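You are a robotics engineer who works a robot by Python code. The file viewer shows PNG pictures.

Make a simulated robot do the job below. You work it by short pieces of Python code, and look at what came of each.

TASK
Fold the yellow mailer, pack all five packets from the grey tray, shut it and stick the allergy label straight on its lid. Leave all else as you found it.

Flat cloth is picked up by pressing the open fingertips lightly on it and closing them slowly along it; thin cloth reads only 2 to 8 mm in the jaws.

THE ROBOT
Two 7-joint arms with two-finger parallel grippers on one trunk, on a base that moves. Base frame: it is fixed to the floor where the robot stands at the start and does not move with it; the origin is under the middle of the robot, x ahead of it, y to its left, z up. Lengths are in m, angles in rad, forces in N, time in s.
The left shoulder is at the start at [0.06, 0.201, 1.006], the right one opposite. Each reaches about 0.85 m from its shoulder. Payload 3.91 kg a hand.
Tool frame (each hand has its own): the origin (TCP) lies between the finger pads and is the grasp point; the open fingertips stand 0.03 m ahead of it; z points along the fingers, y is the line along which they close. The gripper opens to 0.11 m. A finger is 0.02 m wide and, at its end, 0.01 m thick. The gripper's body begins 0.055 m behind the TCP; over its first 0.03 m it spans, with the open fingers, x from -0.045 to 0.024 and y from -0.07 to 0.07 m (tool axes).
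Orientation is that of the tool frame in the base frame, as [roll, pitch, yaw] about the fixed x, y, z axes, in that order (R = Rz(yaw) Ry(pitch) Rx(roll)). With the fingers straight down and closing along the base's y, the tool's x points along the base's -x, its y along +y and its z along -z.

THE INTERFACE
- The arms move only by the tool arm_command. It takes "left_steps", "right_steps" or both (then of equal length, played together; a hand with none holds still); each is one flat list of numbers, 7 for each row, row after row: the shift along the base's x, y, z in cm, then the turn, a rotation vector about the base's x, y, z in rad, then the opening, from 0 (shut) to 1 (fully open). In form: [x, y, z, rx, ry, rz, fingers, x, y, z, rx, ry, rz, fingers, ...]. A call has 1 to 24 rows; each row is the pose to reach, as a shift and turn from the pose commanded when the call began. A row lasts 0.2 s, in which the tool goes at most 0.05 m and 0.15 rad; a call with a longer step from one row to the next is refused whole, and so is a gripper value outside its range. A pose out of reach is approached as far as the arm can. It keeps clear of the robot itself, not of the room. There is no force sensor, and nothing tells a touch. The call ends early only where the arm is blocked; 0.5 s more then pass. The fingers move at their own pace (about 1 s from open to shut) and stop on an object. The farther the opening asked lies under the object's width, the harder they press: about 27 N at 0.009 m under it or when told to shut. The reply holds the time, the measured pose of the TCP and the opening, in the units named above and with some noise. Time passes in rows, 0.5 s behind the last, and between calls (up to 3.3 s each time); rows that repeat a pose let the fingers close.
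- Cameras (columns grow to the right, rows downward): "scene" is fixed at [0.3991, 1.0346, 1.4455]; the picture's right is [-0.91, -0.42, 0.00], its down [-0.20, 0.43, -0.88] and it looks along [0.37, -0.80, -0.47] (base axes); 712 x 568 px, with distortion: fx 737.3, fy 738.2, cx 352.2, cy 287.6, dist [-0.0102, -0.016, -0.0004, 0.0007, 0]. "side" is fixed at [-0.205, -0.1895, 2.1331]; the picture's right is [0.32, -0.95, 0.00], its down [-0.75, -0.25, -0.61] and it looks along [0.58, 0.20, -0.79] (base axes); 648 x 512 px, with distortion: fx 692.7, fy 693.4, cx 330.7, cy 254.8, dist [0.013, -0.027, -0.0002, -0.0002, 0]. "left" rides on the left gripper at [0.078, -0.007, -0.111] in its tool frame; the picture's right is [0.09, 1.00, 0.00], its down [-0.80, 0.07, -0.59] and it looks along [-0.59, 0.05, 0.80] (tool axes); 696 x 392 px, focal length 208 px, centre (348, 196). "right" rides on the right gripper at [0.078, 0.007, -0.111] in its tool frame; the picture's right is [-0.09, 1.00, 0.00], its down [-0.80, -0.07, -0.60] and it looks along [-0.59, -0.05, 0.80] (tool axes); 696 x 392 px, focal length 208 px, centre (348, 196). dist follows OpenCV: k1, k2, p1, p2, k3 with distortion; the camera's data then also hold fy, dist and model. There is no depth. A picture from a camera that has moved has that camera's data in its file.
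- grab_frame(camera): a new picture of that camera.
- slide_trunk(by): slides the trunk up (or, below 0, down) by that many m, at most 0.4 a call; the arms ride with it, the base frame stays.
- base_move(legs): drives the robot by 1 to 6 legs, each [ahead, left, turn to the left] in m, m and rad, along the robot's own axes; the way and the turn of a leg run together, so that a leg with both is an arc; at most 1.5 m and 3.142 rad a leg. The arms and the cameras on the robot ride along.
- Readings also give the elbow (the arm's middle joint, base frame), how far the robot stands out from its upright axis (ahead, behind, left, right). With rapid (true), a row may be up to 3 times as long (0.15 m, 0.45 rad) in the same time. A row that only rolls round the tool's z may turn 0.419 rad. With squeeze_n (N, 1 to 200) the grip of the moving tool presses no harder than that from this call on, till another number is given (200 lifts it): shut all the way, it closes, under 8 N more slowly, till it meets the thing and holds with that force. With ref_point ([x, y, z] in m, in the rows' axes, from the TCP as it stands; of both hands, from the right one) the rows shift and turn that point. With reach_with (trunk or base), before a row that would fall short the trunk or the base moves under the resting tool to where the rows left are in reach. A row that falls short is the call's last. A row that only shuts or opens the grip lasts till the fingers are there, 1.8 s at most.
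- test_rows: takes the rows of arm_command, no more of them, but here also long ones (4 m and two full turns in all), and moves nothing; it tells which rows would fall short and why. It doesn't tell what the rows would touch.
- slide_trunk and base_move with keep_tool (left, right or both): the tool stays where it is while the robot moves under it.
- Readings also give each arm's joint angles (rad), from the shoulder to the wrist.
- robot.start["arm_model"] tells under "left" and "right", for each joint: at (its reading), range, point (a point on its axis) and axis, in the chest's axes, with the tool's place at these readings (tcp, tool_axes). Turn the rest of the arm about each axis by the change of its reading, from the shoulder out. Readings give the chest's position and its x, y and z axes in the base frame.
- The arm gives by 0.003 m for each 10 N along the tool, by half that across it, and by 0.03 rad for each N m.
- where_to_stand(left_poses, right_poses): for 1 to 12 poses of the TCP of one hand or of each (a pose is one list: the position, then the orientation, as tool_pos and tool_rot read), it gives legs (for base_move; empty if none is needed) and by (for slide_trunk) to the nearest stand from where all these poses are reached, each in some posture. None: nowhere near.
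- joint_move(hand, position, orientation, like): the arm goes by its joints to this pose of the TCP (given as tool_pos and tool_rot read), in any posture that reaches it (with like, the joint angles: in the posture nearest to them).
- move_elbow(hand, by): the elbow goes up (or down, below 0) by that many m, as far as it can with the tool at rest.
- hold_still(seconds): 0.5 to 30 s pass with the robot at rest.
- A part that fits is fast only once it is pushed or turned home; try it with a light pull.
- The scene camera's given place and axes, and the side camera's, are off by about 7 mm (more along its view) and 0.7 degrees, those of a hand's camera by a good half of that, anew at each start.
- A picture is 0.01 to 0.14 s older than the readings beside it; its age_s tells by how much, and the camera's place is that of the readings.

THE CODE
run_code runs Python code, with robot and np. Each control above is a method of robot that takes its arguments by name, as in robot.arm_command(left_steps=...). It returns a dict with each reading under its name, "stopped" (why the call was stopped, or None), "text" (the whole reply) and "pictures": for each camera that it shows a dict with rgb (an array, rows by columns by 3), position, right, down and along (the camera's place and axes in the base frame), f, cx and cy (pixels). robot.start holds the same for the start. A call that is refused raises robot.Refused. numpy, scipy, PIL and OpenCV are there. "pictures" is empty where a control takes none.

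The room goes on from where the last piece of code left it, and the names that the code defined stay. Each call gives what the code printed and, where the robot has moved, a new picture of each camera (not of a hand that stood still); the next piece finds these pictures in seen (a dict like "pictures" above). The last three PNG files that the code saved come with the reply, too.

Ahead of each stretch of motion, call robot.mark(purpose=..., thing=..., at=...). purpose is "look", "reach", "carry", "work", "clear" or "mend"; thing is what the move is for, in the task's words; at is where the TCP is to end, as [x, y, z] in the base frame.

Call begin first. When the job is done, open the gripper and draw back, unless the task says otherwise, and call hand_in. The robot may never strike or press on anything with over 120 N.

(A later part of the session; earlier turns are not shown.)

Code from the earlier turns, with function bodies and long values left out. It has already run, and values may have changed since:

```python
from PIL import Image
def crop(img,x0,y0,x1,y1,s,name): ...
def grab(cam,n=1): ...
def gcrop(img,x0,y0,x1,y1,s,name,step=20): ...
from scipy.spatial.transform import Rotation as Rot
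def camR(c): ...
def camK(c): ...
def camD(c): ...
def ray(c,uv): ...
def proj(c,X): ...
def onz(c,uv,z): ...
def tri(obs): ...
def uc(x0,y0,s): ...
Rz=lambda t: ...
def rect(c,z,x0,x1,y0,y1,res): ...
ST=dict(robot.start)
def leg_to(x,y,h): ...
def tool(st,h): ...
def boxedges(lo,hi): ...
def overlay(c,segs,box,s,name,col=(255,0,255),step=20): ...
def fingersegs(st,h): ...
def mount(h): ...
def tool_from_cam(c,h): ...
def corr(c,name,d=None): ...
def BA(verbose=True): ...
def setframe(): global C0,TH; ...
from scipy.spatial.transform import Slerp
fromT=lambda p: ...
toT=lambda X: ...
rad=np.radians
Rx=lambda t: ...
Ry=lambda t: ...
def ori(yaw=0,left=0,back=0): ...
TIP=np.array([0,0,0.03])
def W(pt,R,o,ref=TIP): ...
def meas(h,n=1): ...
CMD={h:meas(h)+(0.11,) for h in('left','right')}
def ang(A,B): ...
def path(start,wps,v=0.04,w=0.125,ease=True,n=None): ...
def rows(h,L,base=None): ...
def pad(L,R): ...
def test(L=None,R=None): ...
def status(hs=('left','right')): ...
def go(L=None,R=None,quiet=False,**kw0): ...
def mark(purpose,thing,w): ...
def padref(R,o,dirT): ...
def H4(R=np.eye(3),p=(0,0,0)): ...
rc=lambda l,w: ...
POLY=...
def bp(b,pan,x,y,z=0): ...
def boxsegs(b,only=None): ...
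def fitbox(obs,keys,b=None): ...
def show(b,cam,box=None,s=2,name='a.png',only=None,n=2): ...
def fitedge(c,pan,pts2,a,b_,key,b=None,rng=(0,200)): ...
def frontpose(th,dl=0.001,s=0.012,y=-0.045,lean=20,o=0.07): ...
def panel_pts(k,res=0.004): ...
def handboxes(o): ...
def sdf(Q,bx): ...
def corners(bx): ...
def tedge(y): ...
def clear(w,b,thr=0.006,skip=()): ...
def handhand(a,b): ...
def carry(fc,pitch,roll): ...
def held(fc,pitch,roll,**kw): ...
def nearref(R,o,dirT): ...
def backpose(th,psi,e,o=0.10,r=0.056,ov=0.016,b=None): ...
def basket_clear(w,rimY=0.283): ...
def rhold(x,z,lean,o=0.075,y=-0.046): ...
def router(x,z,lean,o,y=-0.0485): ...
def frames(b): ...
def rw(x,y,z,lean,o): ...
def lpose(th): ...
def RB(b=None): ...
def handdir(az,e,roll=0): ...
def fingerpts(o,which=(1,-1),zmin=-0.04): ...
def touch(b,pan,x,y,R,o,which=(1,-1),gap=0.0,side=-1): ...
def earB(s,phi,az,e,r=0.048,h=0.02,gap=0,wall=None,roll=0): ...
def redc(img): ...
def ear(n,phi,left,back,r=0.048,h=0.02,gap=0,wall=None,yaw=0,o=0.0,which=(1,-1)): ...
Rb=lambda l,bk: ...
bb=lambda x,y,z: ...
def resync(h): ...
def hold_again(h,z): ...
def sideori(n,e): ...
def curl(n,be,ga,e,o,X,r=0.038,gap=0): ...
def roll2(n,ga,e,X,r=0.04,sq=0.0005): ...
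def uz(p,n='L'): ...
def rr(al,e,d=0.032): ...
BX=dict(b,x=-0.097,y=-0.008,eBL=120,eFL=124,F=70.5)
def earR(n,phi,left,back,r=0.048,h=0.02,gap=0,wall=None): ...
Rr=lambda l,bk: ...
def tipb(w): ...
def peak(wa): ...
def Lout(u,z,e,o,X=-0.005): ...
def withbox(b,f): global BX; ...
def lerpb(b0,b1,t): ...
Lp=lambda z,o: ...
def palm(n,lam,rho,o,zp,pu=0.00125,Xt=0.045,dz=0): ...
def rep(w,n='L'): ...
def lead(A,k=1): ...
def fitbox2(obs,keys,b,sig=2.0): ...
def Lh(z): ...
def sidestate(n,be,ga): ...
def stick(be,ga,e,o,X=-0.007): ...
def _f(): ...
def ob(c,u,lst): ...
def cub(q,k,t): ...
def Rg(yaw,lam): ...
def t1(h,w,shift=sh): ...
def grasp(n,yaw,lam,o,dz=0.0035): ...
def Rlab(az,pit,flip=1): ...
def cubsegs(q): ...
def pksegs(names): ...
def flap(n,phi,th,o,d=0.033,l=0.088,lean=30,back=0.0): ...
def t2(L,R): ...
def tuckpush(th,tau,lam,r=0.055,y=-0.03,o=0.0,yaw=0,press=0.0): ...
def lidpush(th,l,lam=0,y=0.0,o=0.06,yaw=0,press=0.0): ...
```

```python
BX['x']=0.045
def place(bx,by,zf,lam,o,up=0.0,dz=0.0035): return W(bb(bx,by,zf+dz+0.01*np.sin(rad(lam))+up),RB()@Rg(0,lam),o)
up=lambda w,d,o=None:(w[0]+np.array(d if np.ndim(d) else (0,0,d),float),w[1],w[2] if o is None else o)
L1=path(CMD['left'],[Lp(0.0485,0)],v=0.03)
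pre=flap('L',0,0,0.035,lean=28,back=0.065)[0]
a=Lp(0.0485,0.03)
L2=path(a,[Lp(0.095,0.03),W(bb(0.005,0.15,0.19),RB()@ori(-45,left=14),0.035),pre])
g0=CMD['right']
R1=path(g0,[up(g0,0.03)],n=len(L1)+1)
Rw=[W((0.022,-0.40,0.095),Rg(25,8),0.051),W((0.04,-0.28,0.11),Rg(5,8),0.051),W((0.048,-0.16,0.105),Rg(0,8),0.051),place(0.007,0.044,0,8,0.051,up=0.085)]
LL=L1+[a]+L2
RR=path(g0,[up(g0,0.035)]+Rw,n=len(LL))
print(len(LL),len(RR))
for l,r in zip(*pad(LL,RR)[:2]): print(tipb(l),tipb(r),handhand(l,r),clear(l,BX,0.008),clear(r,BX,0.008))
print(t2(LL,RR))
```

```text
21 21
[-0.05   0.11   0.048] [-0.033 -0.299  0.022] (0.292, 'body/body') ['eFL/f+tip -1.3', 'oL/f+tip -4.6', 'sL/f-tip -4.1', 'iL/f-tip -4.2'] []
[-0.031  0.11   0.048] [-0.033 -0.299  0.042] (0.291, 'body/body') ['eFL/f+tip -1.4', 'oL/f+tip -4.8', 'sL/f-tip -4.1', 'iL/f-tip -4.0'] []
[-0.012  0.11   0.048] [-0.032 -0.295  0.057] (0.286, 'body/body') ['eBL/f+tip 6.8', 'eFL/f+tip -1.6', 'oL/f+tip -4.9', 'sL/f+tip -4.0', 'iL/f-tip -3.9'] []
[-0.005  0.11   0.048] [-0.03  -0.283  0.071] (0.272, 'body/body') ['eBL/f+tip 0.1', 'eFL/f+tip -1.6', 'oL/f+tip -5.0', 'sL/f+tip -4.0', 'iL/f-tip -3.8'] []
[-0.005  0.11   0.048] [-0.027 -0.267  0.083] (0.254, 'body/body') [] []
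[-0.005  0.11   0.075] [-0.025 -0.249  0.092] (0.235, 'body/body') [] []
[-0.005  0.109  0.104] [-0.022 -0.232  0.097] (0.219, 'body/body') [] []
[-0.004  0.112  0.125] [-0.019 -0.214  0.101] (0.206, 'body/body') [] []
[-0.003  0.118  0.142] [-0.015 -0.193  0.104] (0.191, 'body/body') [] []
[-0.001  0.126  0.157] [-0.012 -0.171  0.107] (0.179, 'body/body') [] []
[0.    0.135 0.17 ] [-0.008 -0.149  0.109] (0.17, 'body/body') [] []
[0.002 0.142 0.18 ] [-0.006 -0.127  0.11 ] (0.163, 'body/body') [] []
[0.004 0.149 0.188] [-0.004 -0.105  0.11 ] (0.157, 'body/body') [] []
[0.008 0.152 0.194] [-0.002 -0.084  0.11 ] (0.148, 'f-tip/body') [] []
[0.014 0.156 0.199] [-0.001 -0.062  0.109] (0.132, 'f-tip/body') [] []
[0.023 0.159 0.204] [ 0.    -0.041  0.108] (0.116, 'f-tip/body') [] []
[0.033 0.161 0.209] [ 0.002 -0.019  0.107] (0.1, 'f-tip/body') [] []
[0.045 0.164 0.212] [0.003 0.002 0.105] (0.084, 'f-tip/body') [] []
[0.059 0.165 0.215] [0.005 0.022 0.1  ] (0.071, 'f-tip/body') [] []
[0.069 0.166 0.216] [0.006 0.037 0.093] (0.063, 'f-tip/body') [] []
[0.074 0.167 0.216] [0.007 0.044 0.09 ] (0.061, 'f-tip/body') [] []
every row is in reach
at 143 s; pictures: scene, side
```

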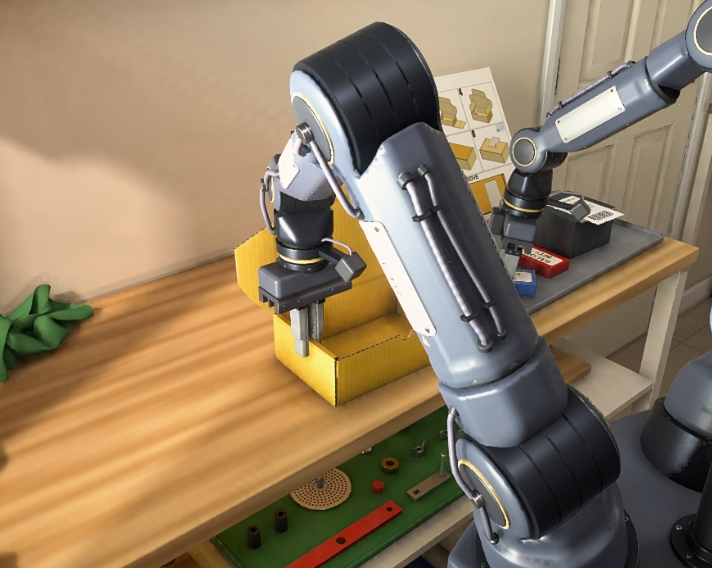

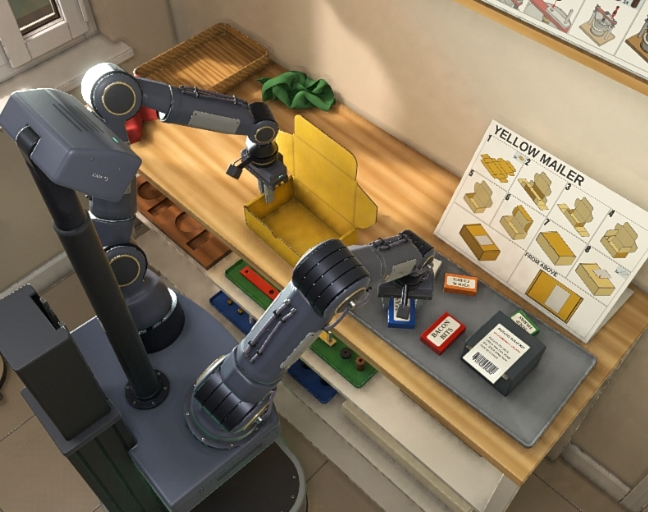

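```python
R1=path(g0,[up(g0,0.055)],n=len(L1))
mark('carry','yellow mailer',L1[-1])
ok=go(L1+[a],R1,quiet=True)
if ok:
    L2=path(a,[Lp(0.095,0.03),W(bb(0.005,0.15,0.19),RB()@ori(-45,left=14),0.035),pre])
    R2=path(R1[-1],Rw,n=len(L2))
    mark('carry','blue packet',R2[-1])
    go(L2,R2)
    cr=show(BX,'right',None,2,'c.png');cl=show(BX,'left',None,2,'b.png');cd=show(BX,'side',(240,90,440,300),5,'a.png')
```

```text
t 148.5
left tip [0.1189 0.0063 0.2173] err mm [0.1 0.3 1.2] rot [-0.003  0.004  0.003] open 0.0348 q [0.248, 0.703, 0.382, 0.696, -0.106, 1.758, -1.522] elb [-0.19  0.1   0.37]
right tip [ 0.0521 -0.1163  0.0892] err mm [ 0.1  0.2 -0.7] rot [0.    0.    0.005] open 0.0565 q [-0.817, 0.979, -0.209, 1.042, -0.192, 1.243, 0.707] elb [-0.22 -0.31  0.39]
at 149 s; pictures: scene, right, left, side, c.png, b.png, a.png
```

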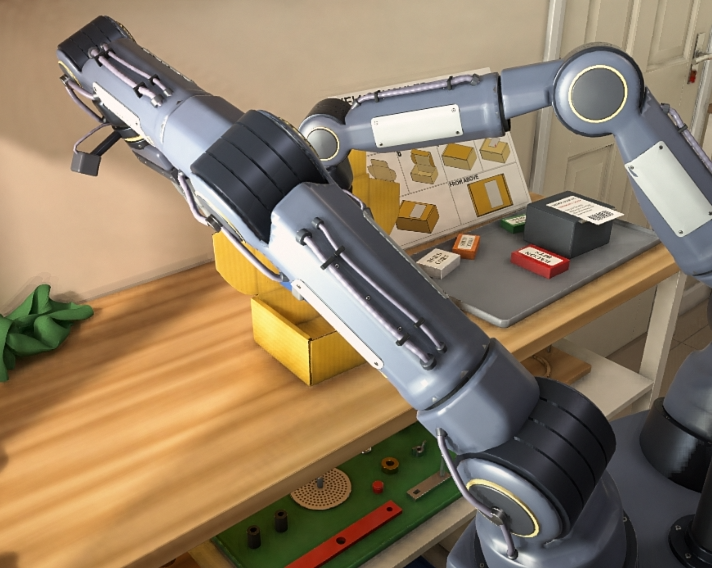

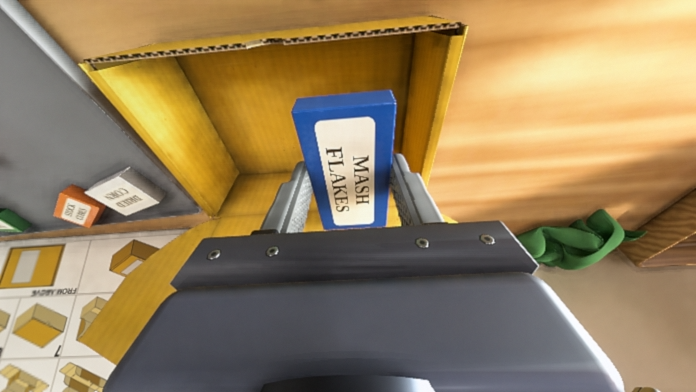

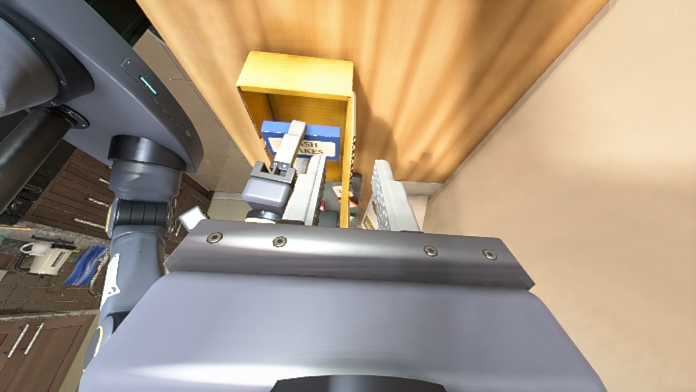

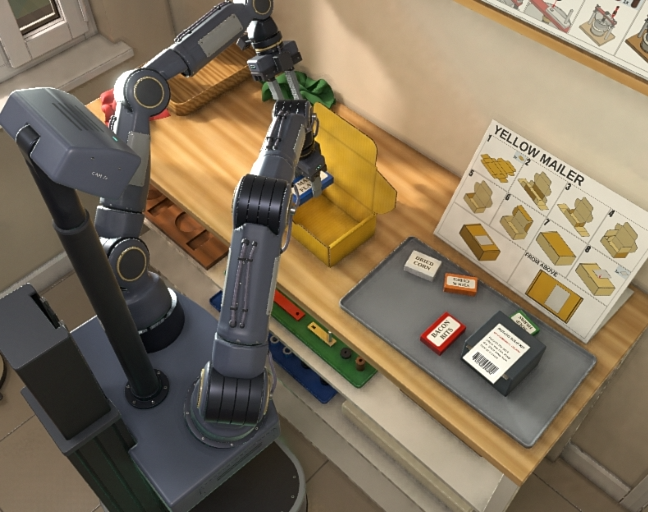

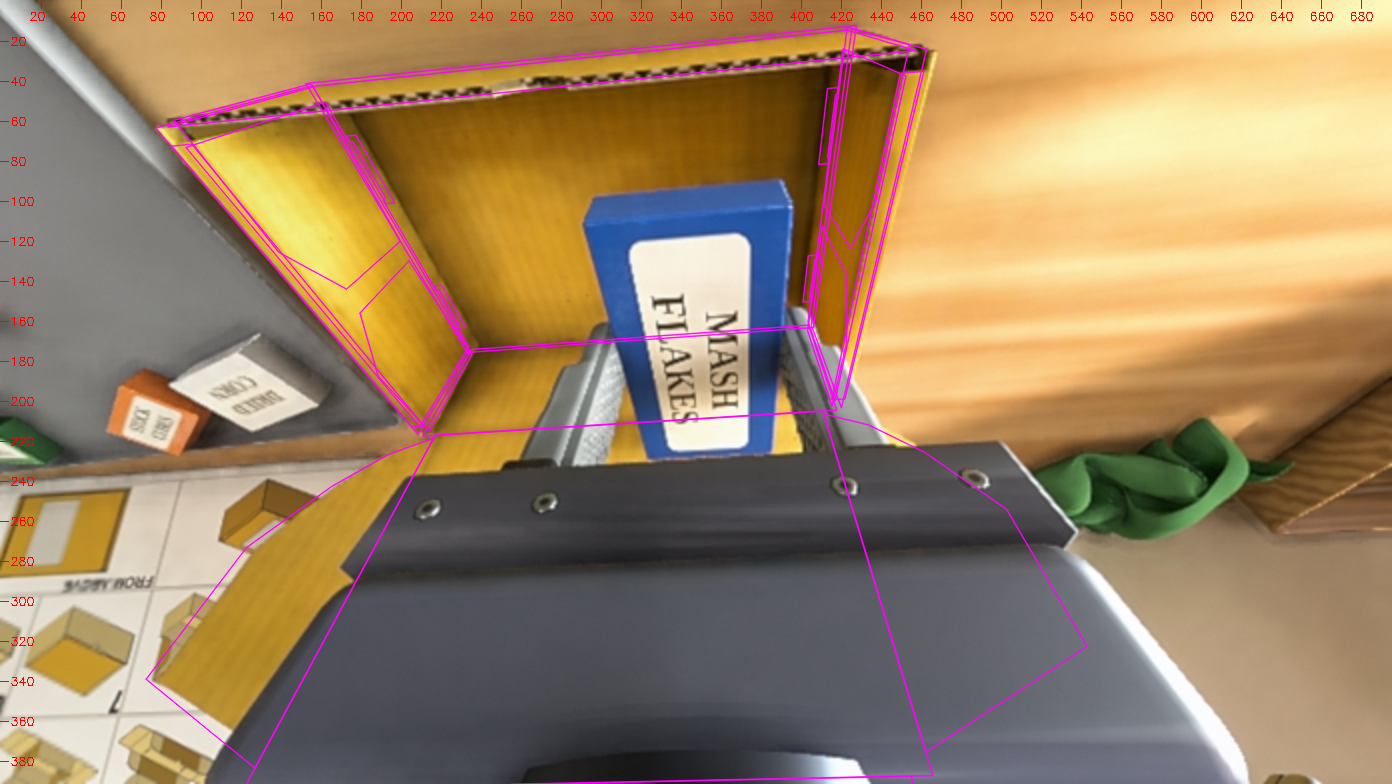

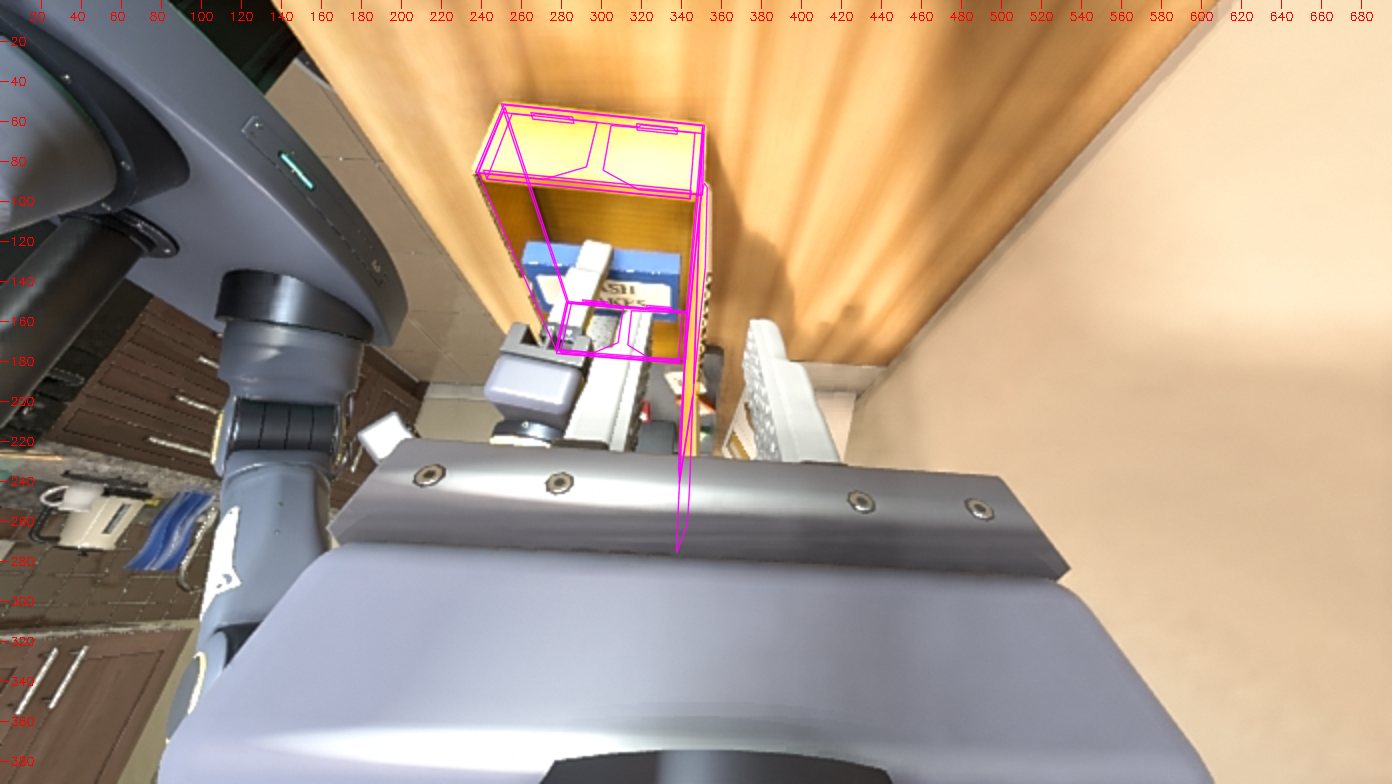

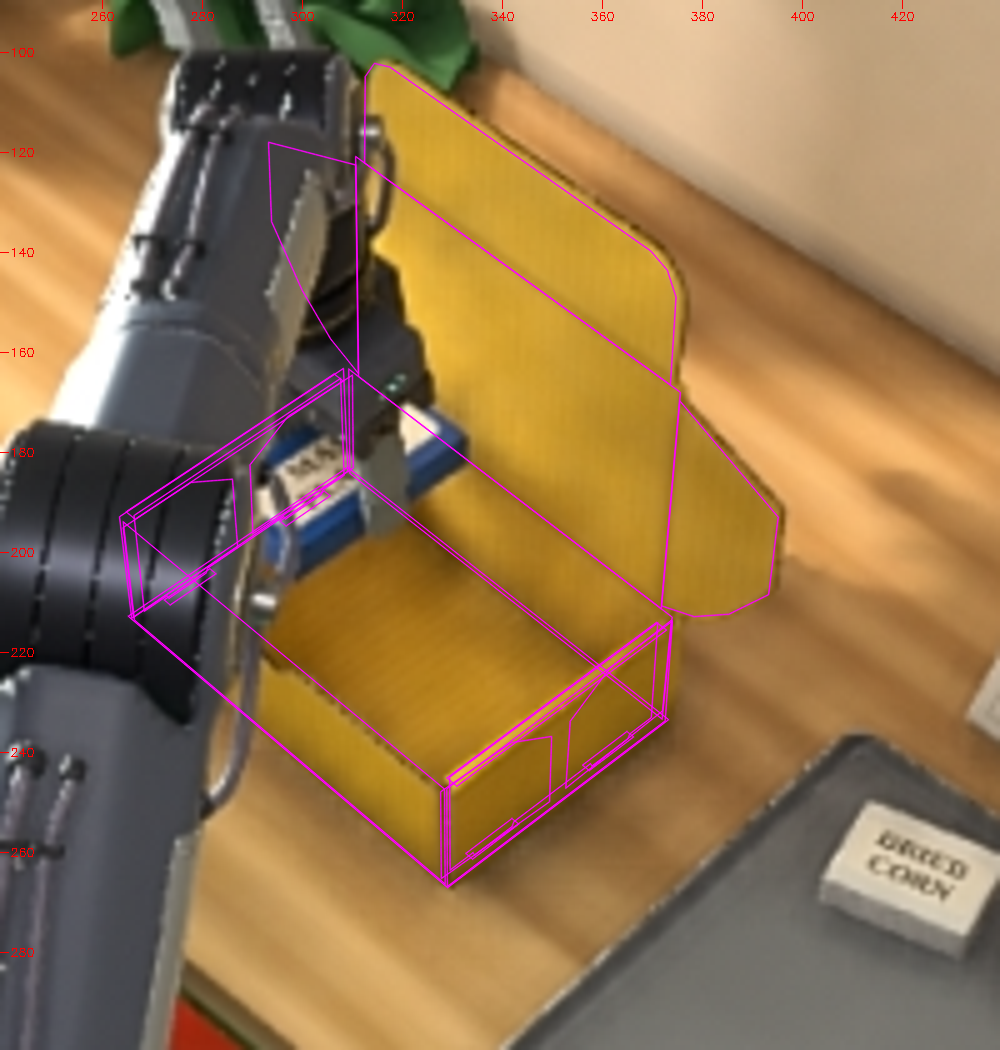

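```python
def drop_and_next(name,pl,oopen,nxt,yaw,lam,onext,ogrip,zc=0.11):
    mark('carry',name+' packet',pl)
    rel=(pl[0],pl[1],oopen)
    A=path(CMD['right'],[pl],v=0.03)+[rel]
    if not go(None,A,quiet=True): return
    if nxt is None: return
    g=grasp(nxt,yaw,lam,onext);t0=pl[0]+pl[1]@TIP;t1=g[0]+g[1]@TIP
    wps=[up(rel,0.078-t0[2]),W((t0[0]-0.005,t0[1]-0.06,zc),Rg(0,8),oopen),W((min(t1[0],0.05),-0.36,zc),Rg(yaw*0.6,lam),onext),up(g,(-0.003,0.012,0.06)),up(g,0.025),g]
    B=path(rel,wps)
    bad=[(i,clear(w,BX,0.004)) for i,w in enumerate(B) if clear(w,BX,0.004)]
    print(len(B),bad)
    return B+[(g[0],g[1],ogrip)]
B=drop_and_next('blue',place(0.007,0.044,0,8,0.051),0.067,'red',1.8,8,0.068,0.048)
for w in B: print(np.round(w[0]+w[1]@TIP,3),round(w[2],3))
print(t2(None,B[::2]))
```

```text
17 []
[ 0.052 -0.116  0.032] 0.067
[ 0.052 -0.116  0.069] 0.067
[ 0.051 -0.129  0.094] 0.067
[ 0.048 -0.171  0.11 ] 0.067
[ 0.043 -0.207  0.11 ] 0.067
[ 0.037 -0.244  0.11 ] 0.067
[ 0.03  -0.282  0.11 ] 0.068
[ 0.025 -0.32   0.11 ] 0.068
[ 0.022 -0.358  0.11 ] 0.068
[ 0.021 -0.397  0.109] 0.068
[ 0.02  -0.441  0.104] 0.068
[ 0.019 -0.483  0.097] 0.068
[ 0.019 -0.521  0.087] 0.068
[ 0.019 -0.55   0.074] 0.068
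[ 0.02  -0.567  0.05 ] 0.068
[ 0.022 -0.571  0.021] 0.068
[ 0.022 -0.571  0.007] 0.068
[ 0.022 -0.571  0.007] 0.048
every row is in reach
at 150 s; pictures: scene, right, side
```

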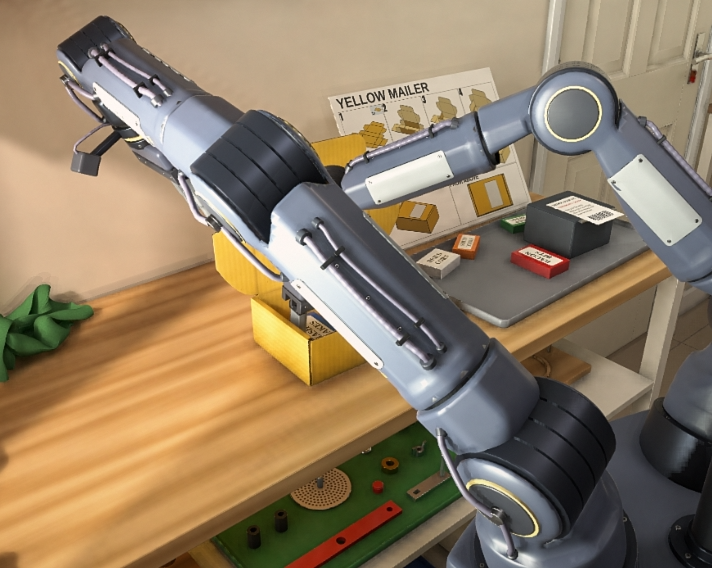

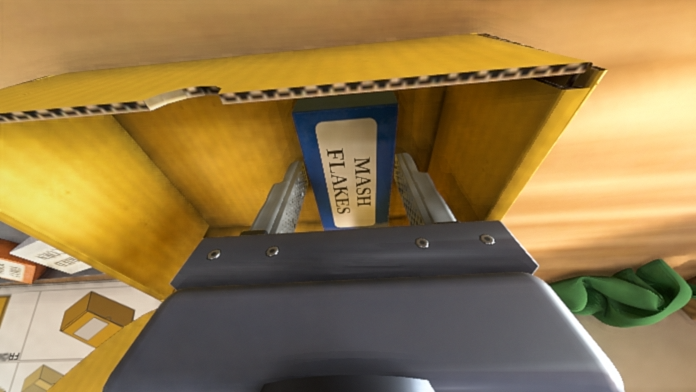

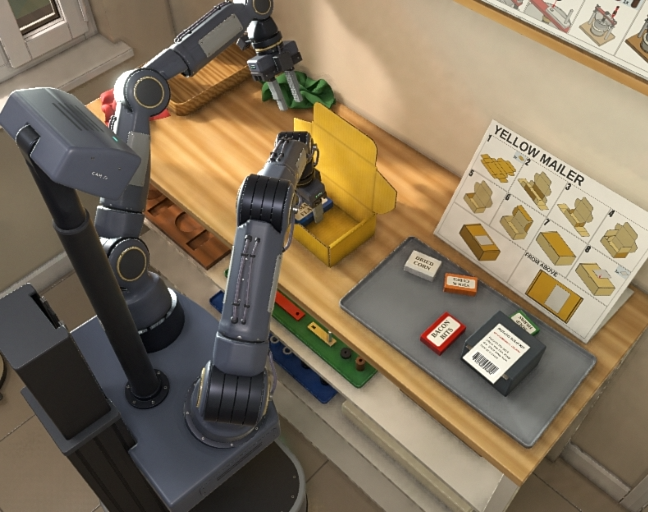

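```python
mark('reach','red packet',B[-1]);go(None,B)
c=corr(grab('right',1),'right');overlay(c,pksegs(['red','white','orange','green','disp']),(0,0,696,392),2,'a.png')
```

```text
t 155.4
left tip [0.1189 0.004  0.2179] err mm [ 0.  -2.   1.8] rot [-0.001  0.004  0.003] open 0.0348 q [0.25, 0.705, 0.382, 0.696, -0.106, 1.758, -1.524] elb [-0.19  0.1   0.37]
right tip [ 0.0206 -0.5713  0.0065] err mm [-0.9 -0.6 -0.8] rot [ 0.    -0.     0.003] open 0.0536 q [-0.068, 0.485, -0.377, 1.682, -0.169, 0.782, -0.227] elb [-0.26 -0.53  0.43]
at 155 s; pictures: scene, right, side, a.png
```

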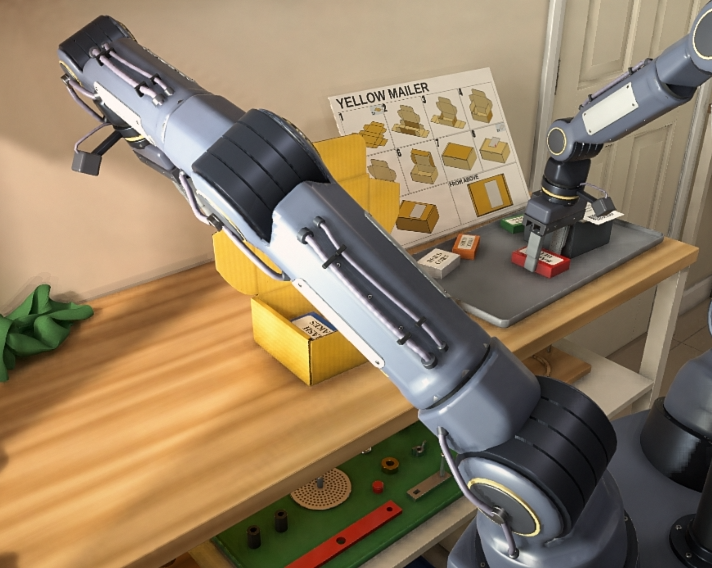

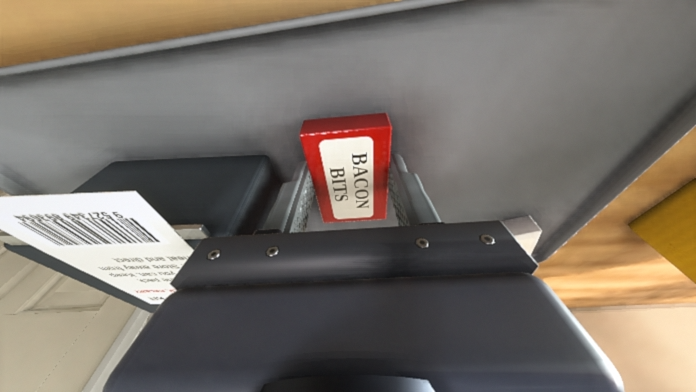

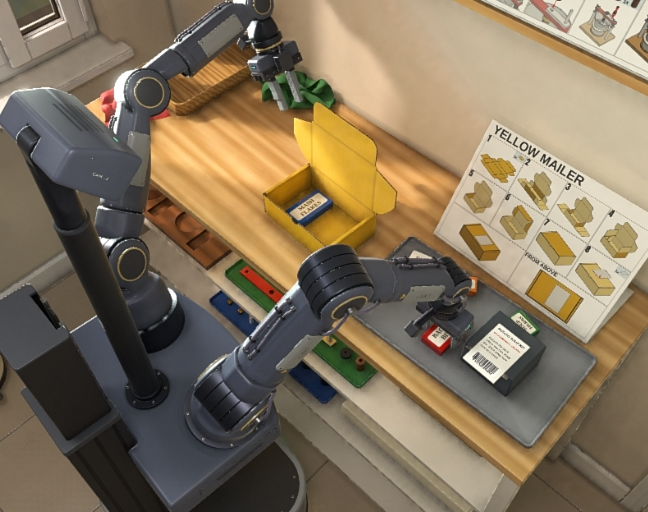

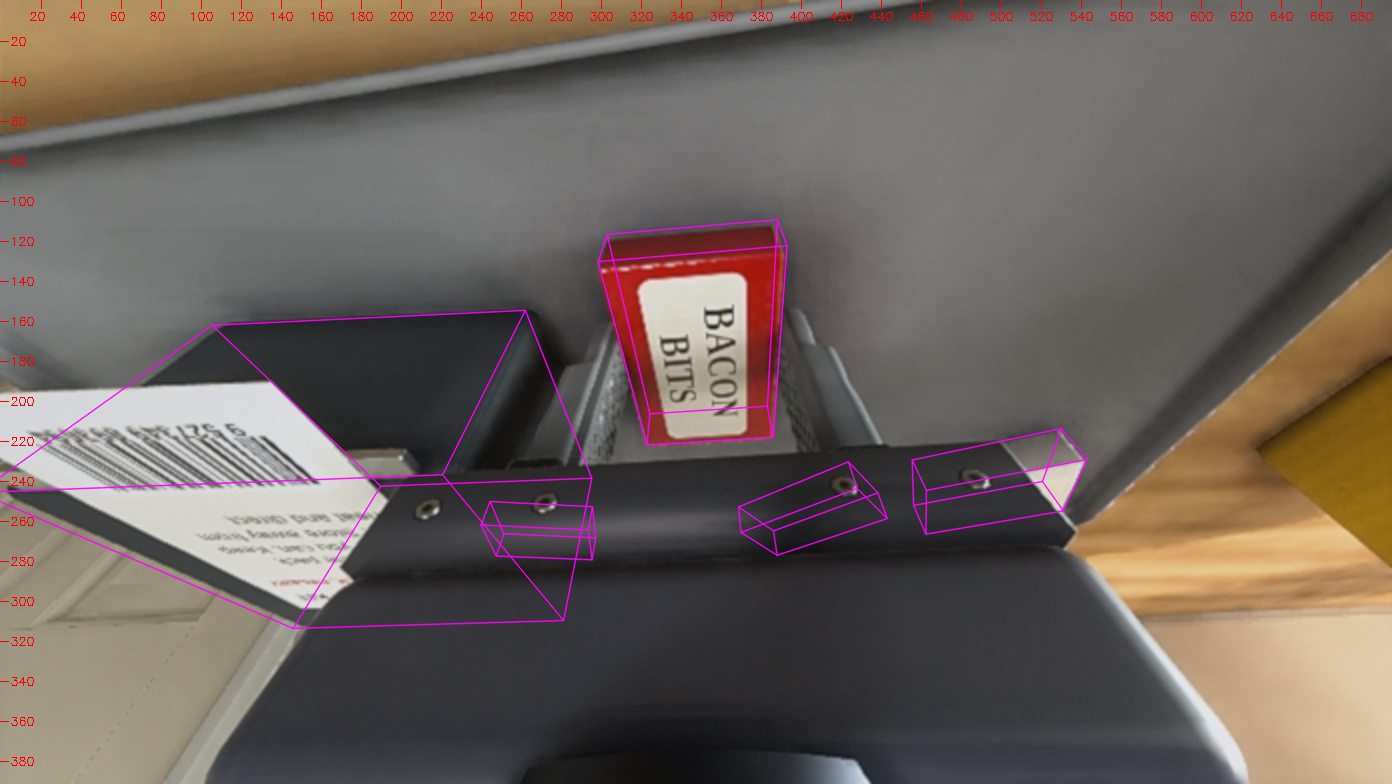

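```python
clab1=corr(grab('right',3),'right')
def carry(name,pl,oopen,pre=(),zc=0.108):
    g=CMD['right'];o=g[2];t0=g[0]+g[1]@TIP;t1=pl[0]+pl[1]@TIP
    yaw=np.degrees(np.arctan2(-g[1][0,1],g[1][1,1]))
    wps=[up(g,0.03)]+list(pre)+[W((min(t0[0],0.05),-0.35,zc),slerpR(g[1],pl[1],0.7),o),W((t1[0]-0.004,t1[1]-0.045,zc),pl[1],o),up(pl,0.08-t1[2]),up(pl,0.022),pl]
    A=path(g,wps)
    A=A[:-1]+path(A[-2],[pl],n=1)
    return A+[(pl[0],pl[1],oopen)]
def slerpR(A,B,t): return Slerp([0,1],Rot.from_matrix([A,B]))(t).as_matrix()
def fetch(start,nxt,yaw,lam,onext,ogrip,mid=None,zc=0.105):
    g=grasp(nxt,yaw,lam,onext);t0=start[0]+start[1]@TIP;oo=start[2]
    wps=[up(start,0.075-t0[2]),W((t0[0]-0.005,t0[1]-0.04,zc),start[1],oo),W((0.048,-0.345,zc),slerpR(start[1],g[1],0.4),onext)]+(mid or [])+[up(g,0.025),g]
    return path(start,wps)+[(g[0],g[1],ogrip)]
def rep(A,thr=0.006):
    for w in A: print(np.round(w[0]+w[1]@TIP,3),round(w[2],3),clear(w,BX,thr),handhand(CMD['left'],w) if handhand(CMD['left'],w)[0]<0.04 else '')
A=carry('red',place(0.007,-0.043,0,8,0.048),0.064,pre=[up(CMD['right'],(0.0,0.035,0.075))])
gw=grasp('white',18.1,12,0.085)
B=fetch(A[-1],'white',18.1,12,0.085,0.064,mid=[up(gw,(-0.035,0.0,0.072))])
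rep(A);print();rep(B);print(t2(None,(A+B)[::2]))
```

```text
[ 0.022 -0.571  0.032] 0.048 [] 
[ 0.022 -0.554  0.069] 0.048 [] 
[ 0.022 -0.523  0.087] 0.048 [] 
[ 0.022 -0.486  0.095] 0.048 [] 
[ 0.022 -0.445  0.102] 0.048 [] 
[ 0.022 -0.402  0.106] 0.048 [] 
[ 0.022 -0.361  0.108] 0.048 [] 
[ 0.026 -0.321  0.108] 0.048 [] 
[ 0.039 -0.282  0.108] 0.048 [] 
[ 0.048 -0.244  0.108] 0.048 [] 
[ 0.052 -0.206  0.086] 0.048 [] 
[ 0.052 -0.204  0.051] 0.048 [] 
[ 0.052 -0.204  0.019] 0.048 [] 
[ 0.052 -0.204  0.005] 0.048 ['base/f+tip 3.6', 'table/f+tip 5.9', 'table/f-tip 5.9'] 
[ 0.052 -0.204  0.005] 0.064 ['base/f+tip 3.6', 'table/f+tip 5.9', 'table/f-tip 5.9'] 

[ 0.052 -0.204  0.031] 0.064 [] 
[ 0.052 -0.204  0.067] 0.064 [] 
[ 0.049 -0.219  0.096] 0.064 [] 
[ 0.047 -0.256  0.105] 0.067 [] 
[ 0.047 -0.293  0.105] 0.074 [] 
[ 0.048 -0.331  0.105] 0.082 [] 
[ 0.052 -0.368  0.103] 0.085 [] 
[ 0.07  -0.407  0.093] 0.085 [] 
[ 0.092 -0.422  0.077] 0.085 [] 
[ 0.119 -0.422  0.048] 0.085 [] 
[ 0.123 -0.422  0.022] 0.085 [] 
[ 0.123 -0.422  0.008] 0.085 [] 
[ 0.123 -0.422  0.008] 0.064 [] 
every row is in reach
at 155 s; pictures: scene, side
```

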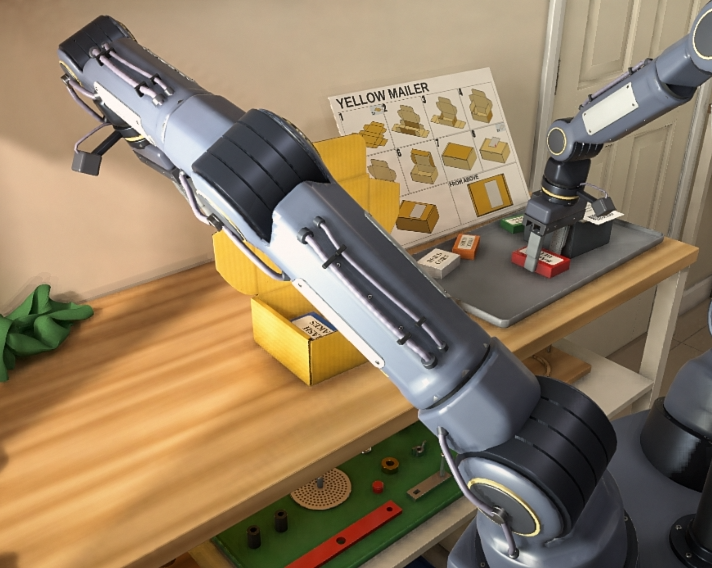

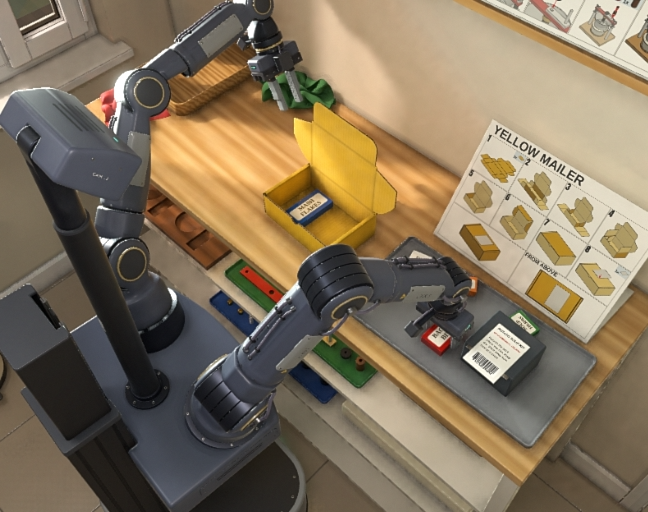

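```python
mark('carry','red packet',A[-1])
if go(None,A,quiet=True):
    mark('reach','white packet',B[-1]);go(None,B)
c=corr(grab('right',1),'right');overlay(c,pksegs(['white','orange','green','disp'])+boxsegs(BX),(0,0,696,392),2,'a.png')
cd=show(BX,'side',(240,90,440,300),4,'b.png')
```

```text
t 162.8
left tip [0.1189 0.0043 0.2178] err mm [ 0.1 -1.7  1.7] rot [-0.001  0.004  0.003] open 0.0348 q [0.25, 0.703, 0.382, 0.696, -0.106, 1.759, -1.522] elb [-0.19  0.1   0.37]
right tip [ 0.1248 -0.4246  0.0083] err mm [ 1.4 -2.7  0.2] rot [-0.001  0.002  0.007] open 0.0686 q [-0.213, 0.742, -0.211, 1.389, -0.194, 0.846, -0.197] elb [-0.19 -0.48  0.4 ]
at 163 s; pictures: scene, right, side, a.png, b.png
```

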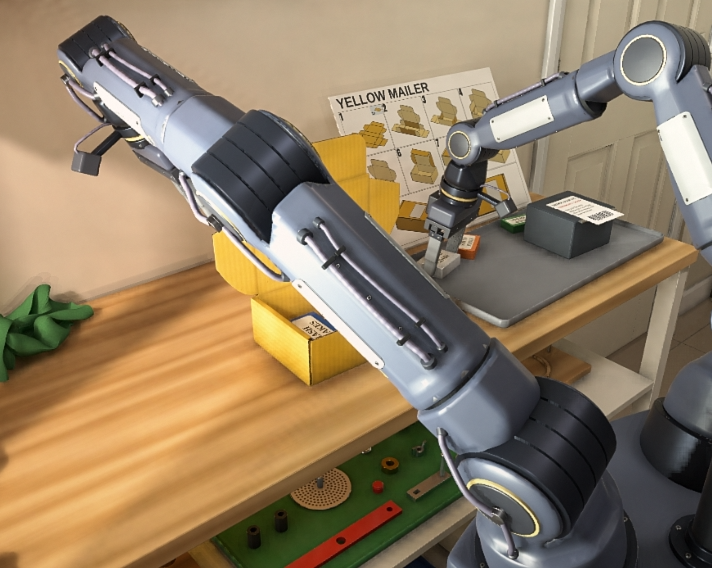

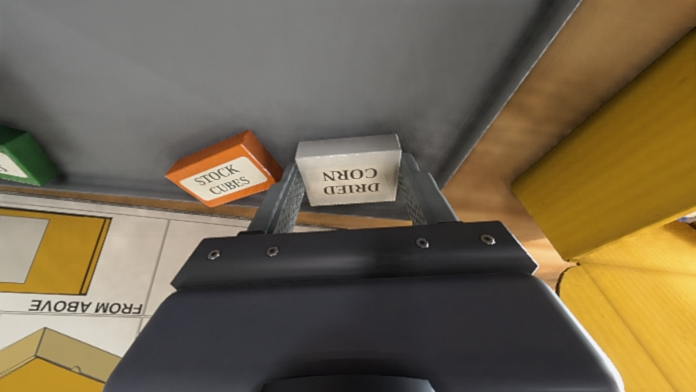

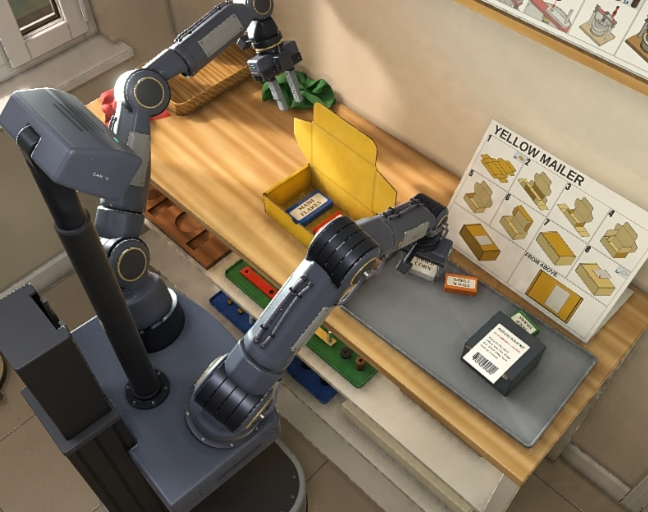

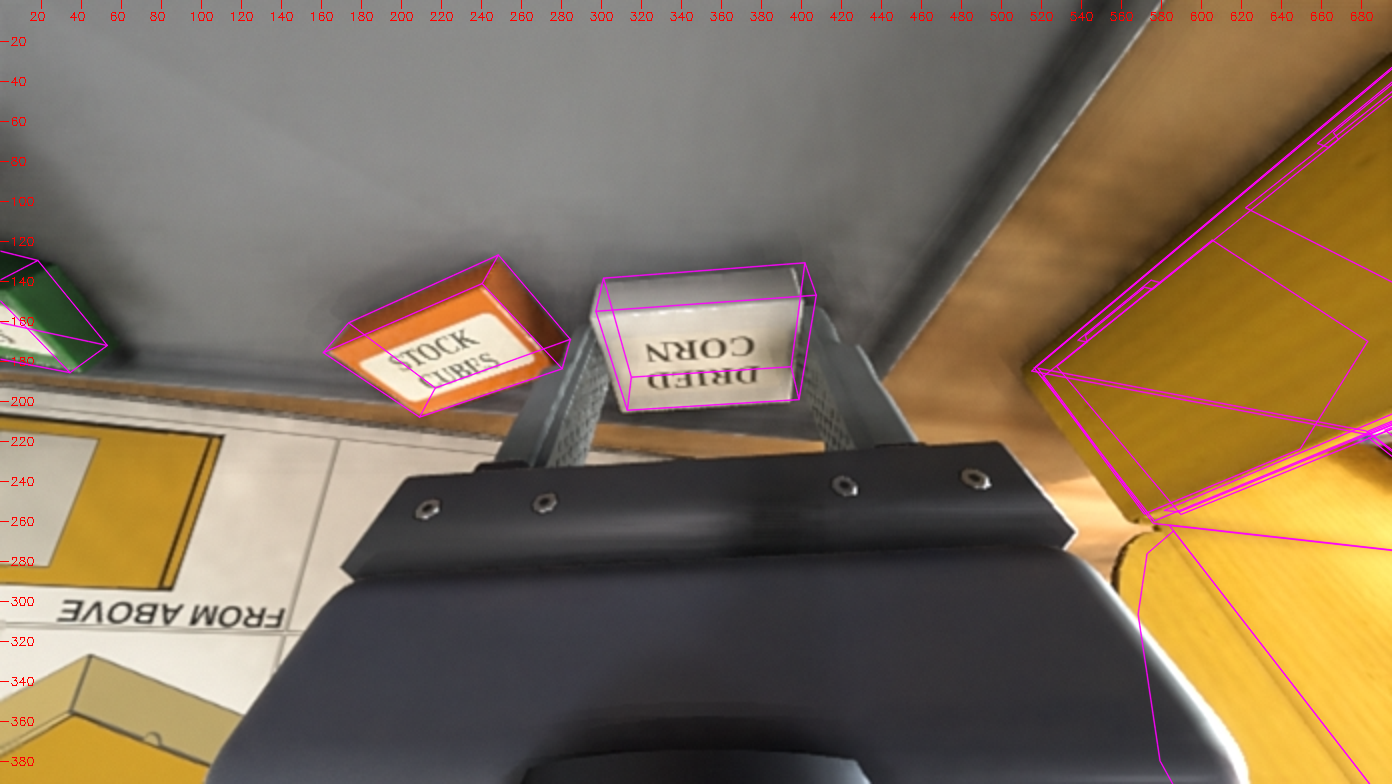

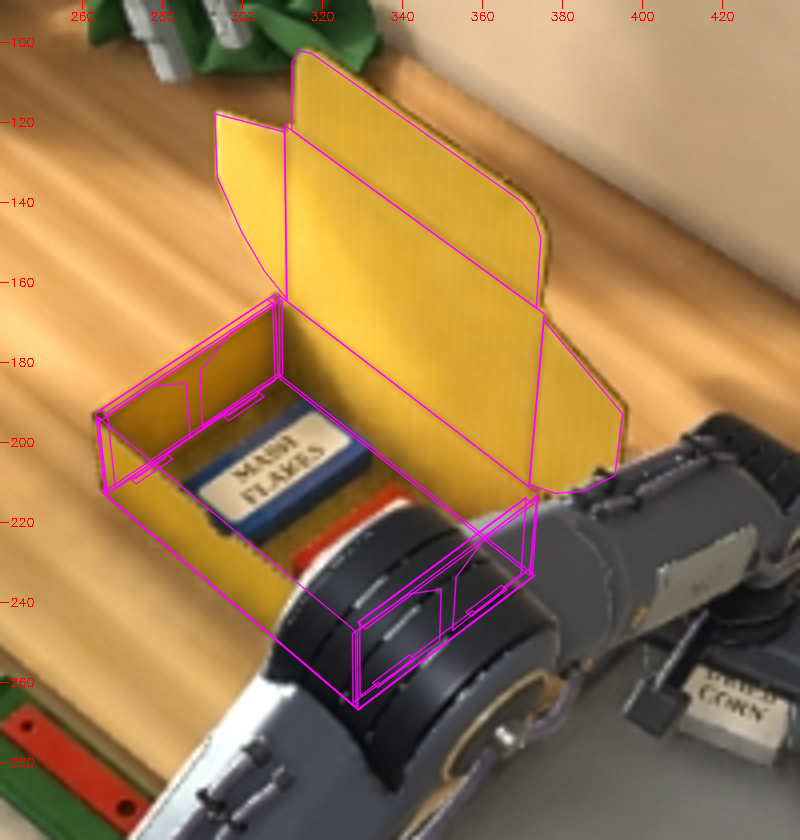

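```python
def check(A,thr=0.005):
    bad=[]
    for i,(u,v) in enumerate(zip(A,A[1:])):
        for t in (0.5,1):
            w=(u[0]+(v[0]-u[0])*t,slerpR(u[1],v[1],t),max(u[2],v[2]));c_=[x for x in clear(w,BX,thr) if not x.startswith(('base','table'))]
            if c_: bad.append((i,t,c_))
    hh=min(handhand(CMD['left'],w) for w in A);print('bad',bad,hh);return not bad and hh[0]>0.02
g=CMD['right']
A=carry('white',place(0.028,0.044,0.019,12,0.064),0.079,pre=[up(g,(-0.04,0.0,0.075))])
go_=grasp('orange',36.3,12,0.087)
B=fetch(A[-1],'orange',36.3,12,0.087,0.066,mid=[up(go_,(-0.045,0.055,0.075))])
rep(A);print();rep(B);s=t2(None,(A+B)[::2]);print(s)
if check(A+B) and s.startswith('every'):
    mark('carry','white packet',A[-1])
    if go(None,A,quiet=True):
        cw=grab('right',1)
        mark('reach','orange packet',B[-1]);go(None,B)
    Image.fromarray(cw['rgb']).save('c.png')
    c=corr(grab('right',1),'right');overlay(c,pksegs(['orange','green','disp']),(0,0,696,392),2,'a.png')
    cd=show(BX,'side',(240,90,440,300),4,'b.png')
```

```text
[ 0.123 -0.422  0.031] 0.064 [] 
[ 0.108 -0.422  0.063] 0.064 [] 
[ 0.08  -0.421  0.086] 0.064 [] 
[ 0.061 -0.394  0.101] 0.064 [] 
[ 0.05  -0.353  0.108] 0.064 [] 
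[ 0.051 -0.317  0.108] 0.064 [] 
[ 0.055 -0.28   0.108] 0.064 [] 
[ 0.059 -0.241  0.108] 0.064 [] 
[ 0.064 -0.203  0.108] 0.064 [] 
[ 0.068 -0.168  0.108] 0.064 [] 
[ 0.072 -0.129  0.096] 0.064 [] 
[ 0.073 -0.116  0.067] 0.064 [] 
[ 0.073 -0.116  0.038] 0.064 [] 
[ 0.073 -0.116  0.025] 0.064 [] 
[ 0.073 -0.116  0.025] 0.079 [] 

[ 0.073 -0.116  0.051] 0.079 [] 
[ 0.073 -0.12   0.084] 0.079 [] 
[ 0.068 -0.157  0.105] 0.079 [] 
[ 0.063 -0.193  0.105] 0.081 [] 
[ 0.058 -0.231  0.105] 0.082 [] 
[ 0.053 -0.271  0.105] 0.084 [] 
[ 0.049 -0.311  0.105] 0.086 [] 
[ 0.048 -0.349  0.105] 0.087 [] 
[ 0.057 -0.385  0.102] 0.087 [] 
[ 0.076 -0.42   0.095] 0.087 [] 
[ 0.097 -0.452  0.085] 0.087 [] 
[ 0.12  -0.483  0.071] 0.087 [] 
[ 0.142 -0.51   0.046] 0.087 [] 
[ 0.146 -0.513  0.023] 0.087 [] 
[ 0.146 -0.513  0.008] 0.087 [] 
[ 0.146 -0.513  0.008] 0.066 [] 
every row is in reach
bad [] (0.059, 'f-tip/body')
t 170.9
left tip [0.1189 0.0041 0.2179] err mm [ 0.1 -1.9  1.7] rot [-0.001  0.004  0.003] open 0.0348 q [0.25, 0.703, 0.382, 0.696, -0.106, 1.758, -1.522] elb [-0.19  0.1   0.37]
right tip [ 0.1463 -0.5143  0.0082] err mm [ 0.3 -0.9  0.1] rot [0.003 0.001 0.003] open 0.0692 q [0.047, 0.773, -0.113, 1.197, -0.138, 0.986, -0.745] elb [-0.18 -0.53  0.37]
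at 171 s; pictures: scene, right, side, c.png, a.png, b.png
```

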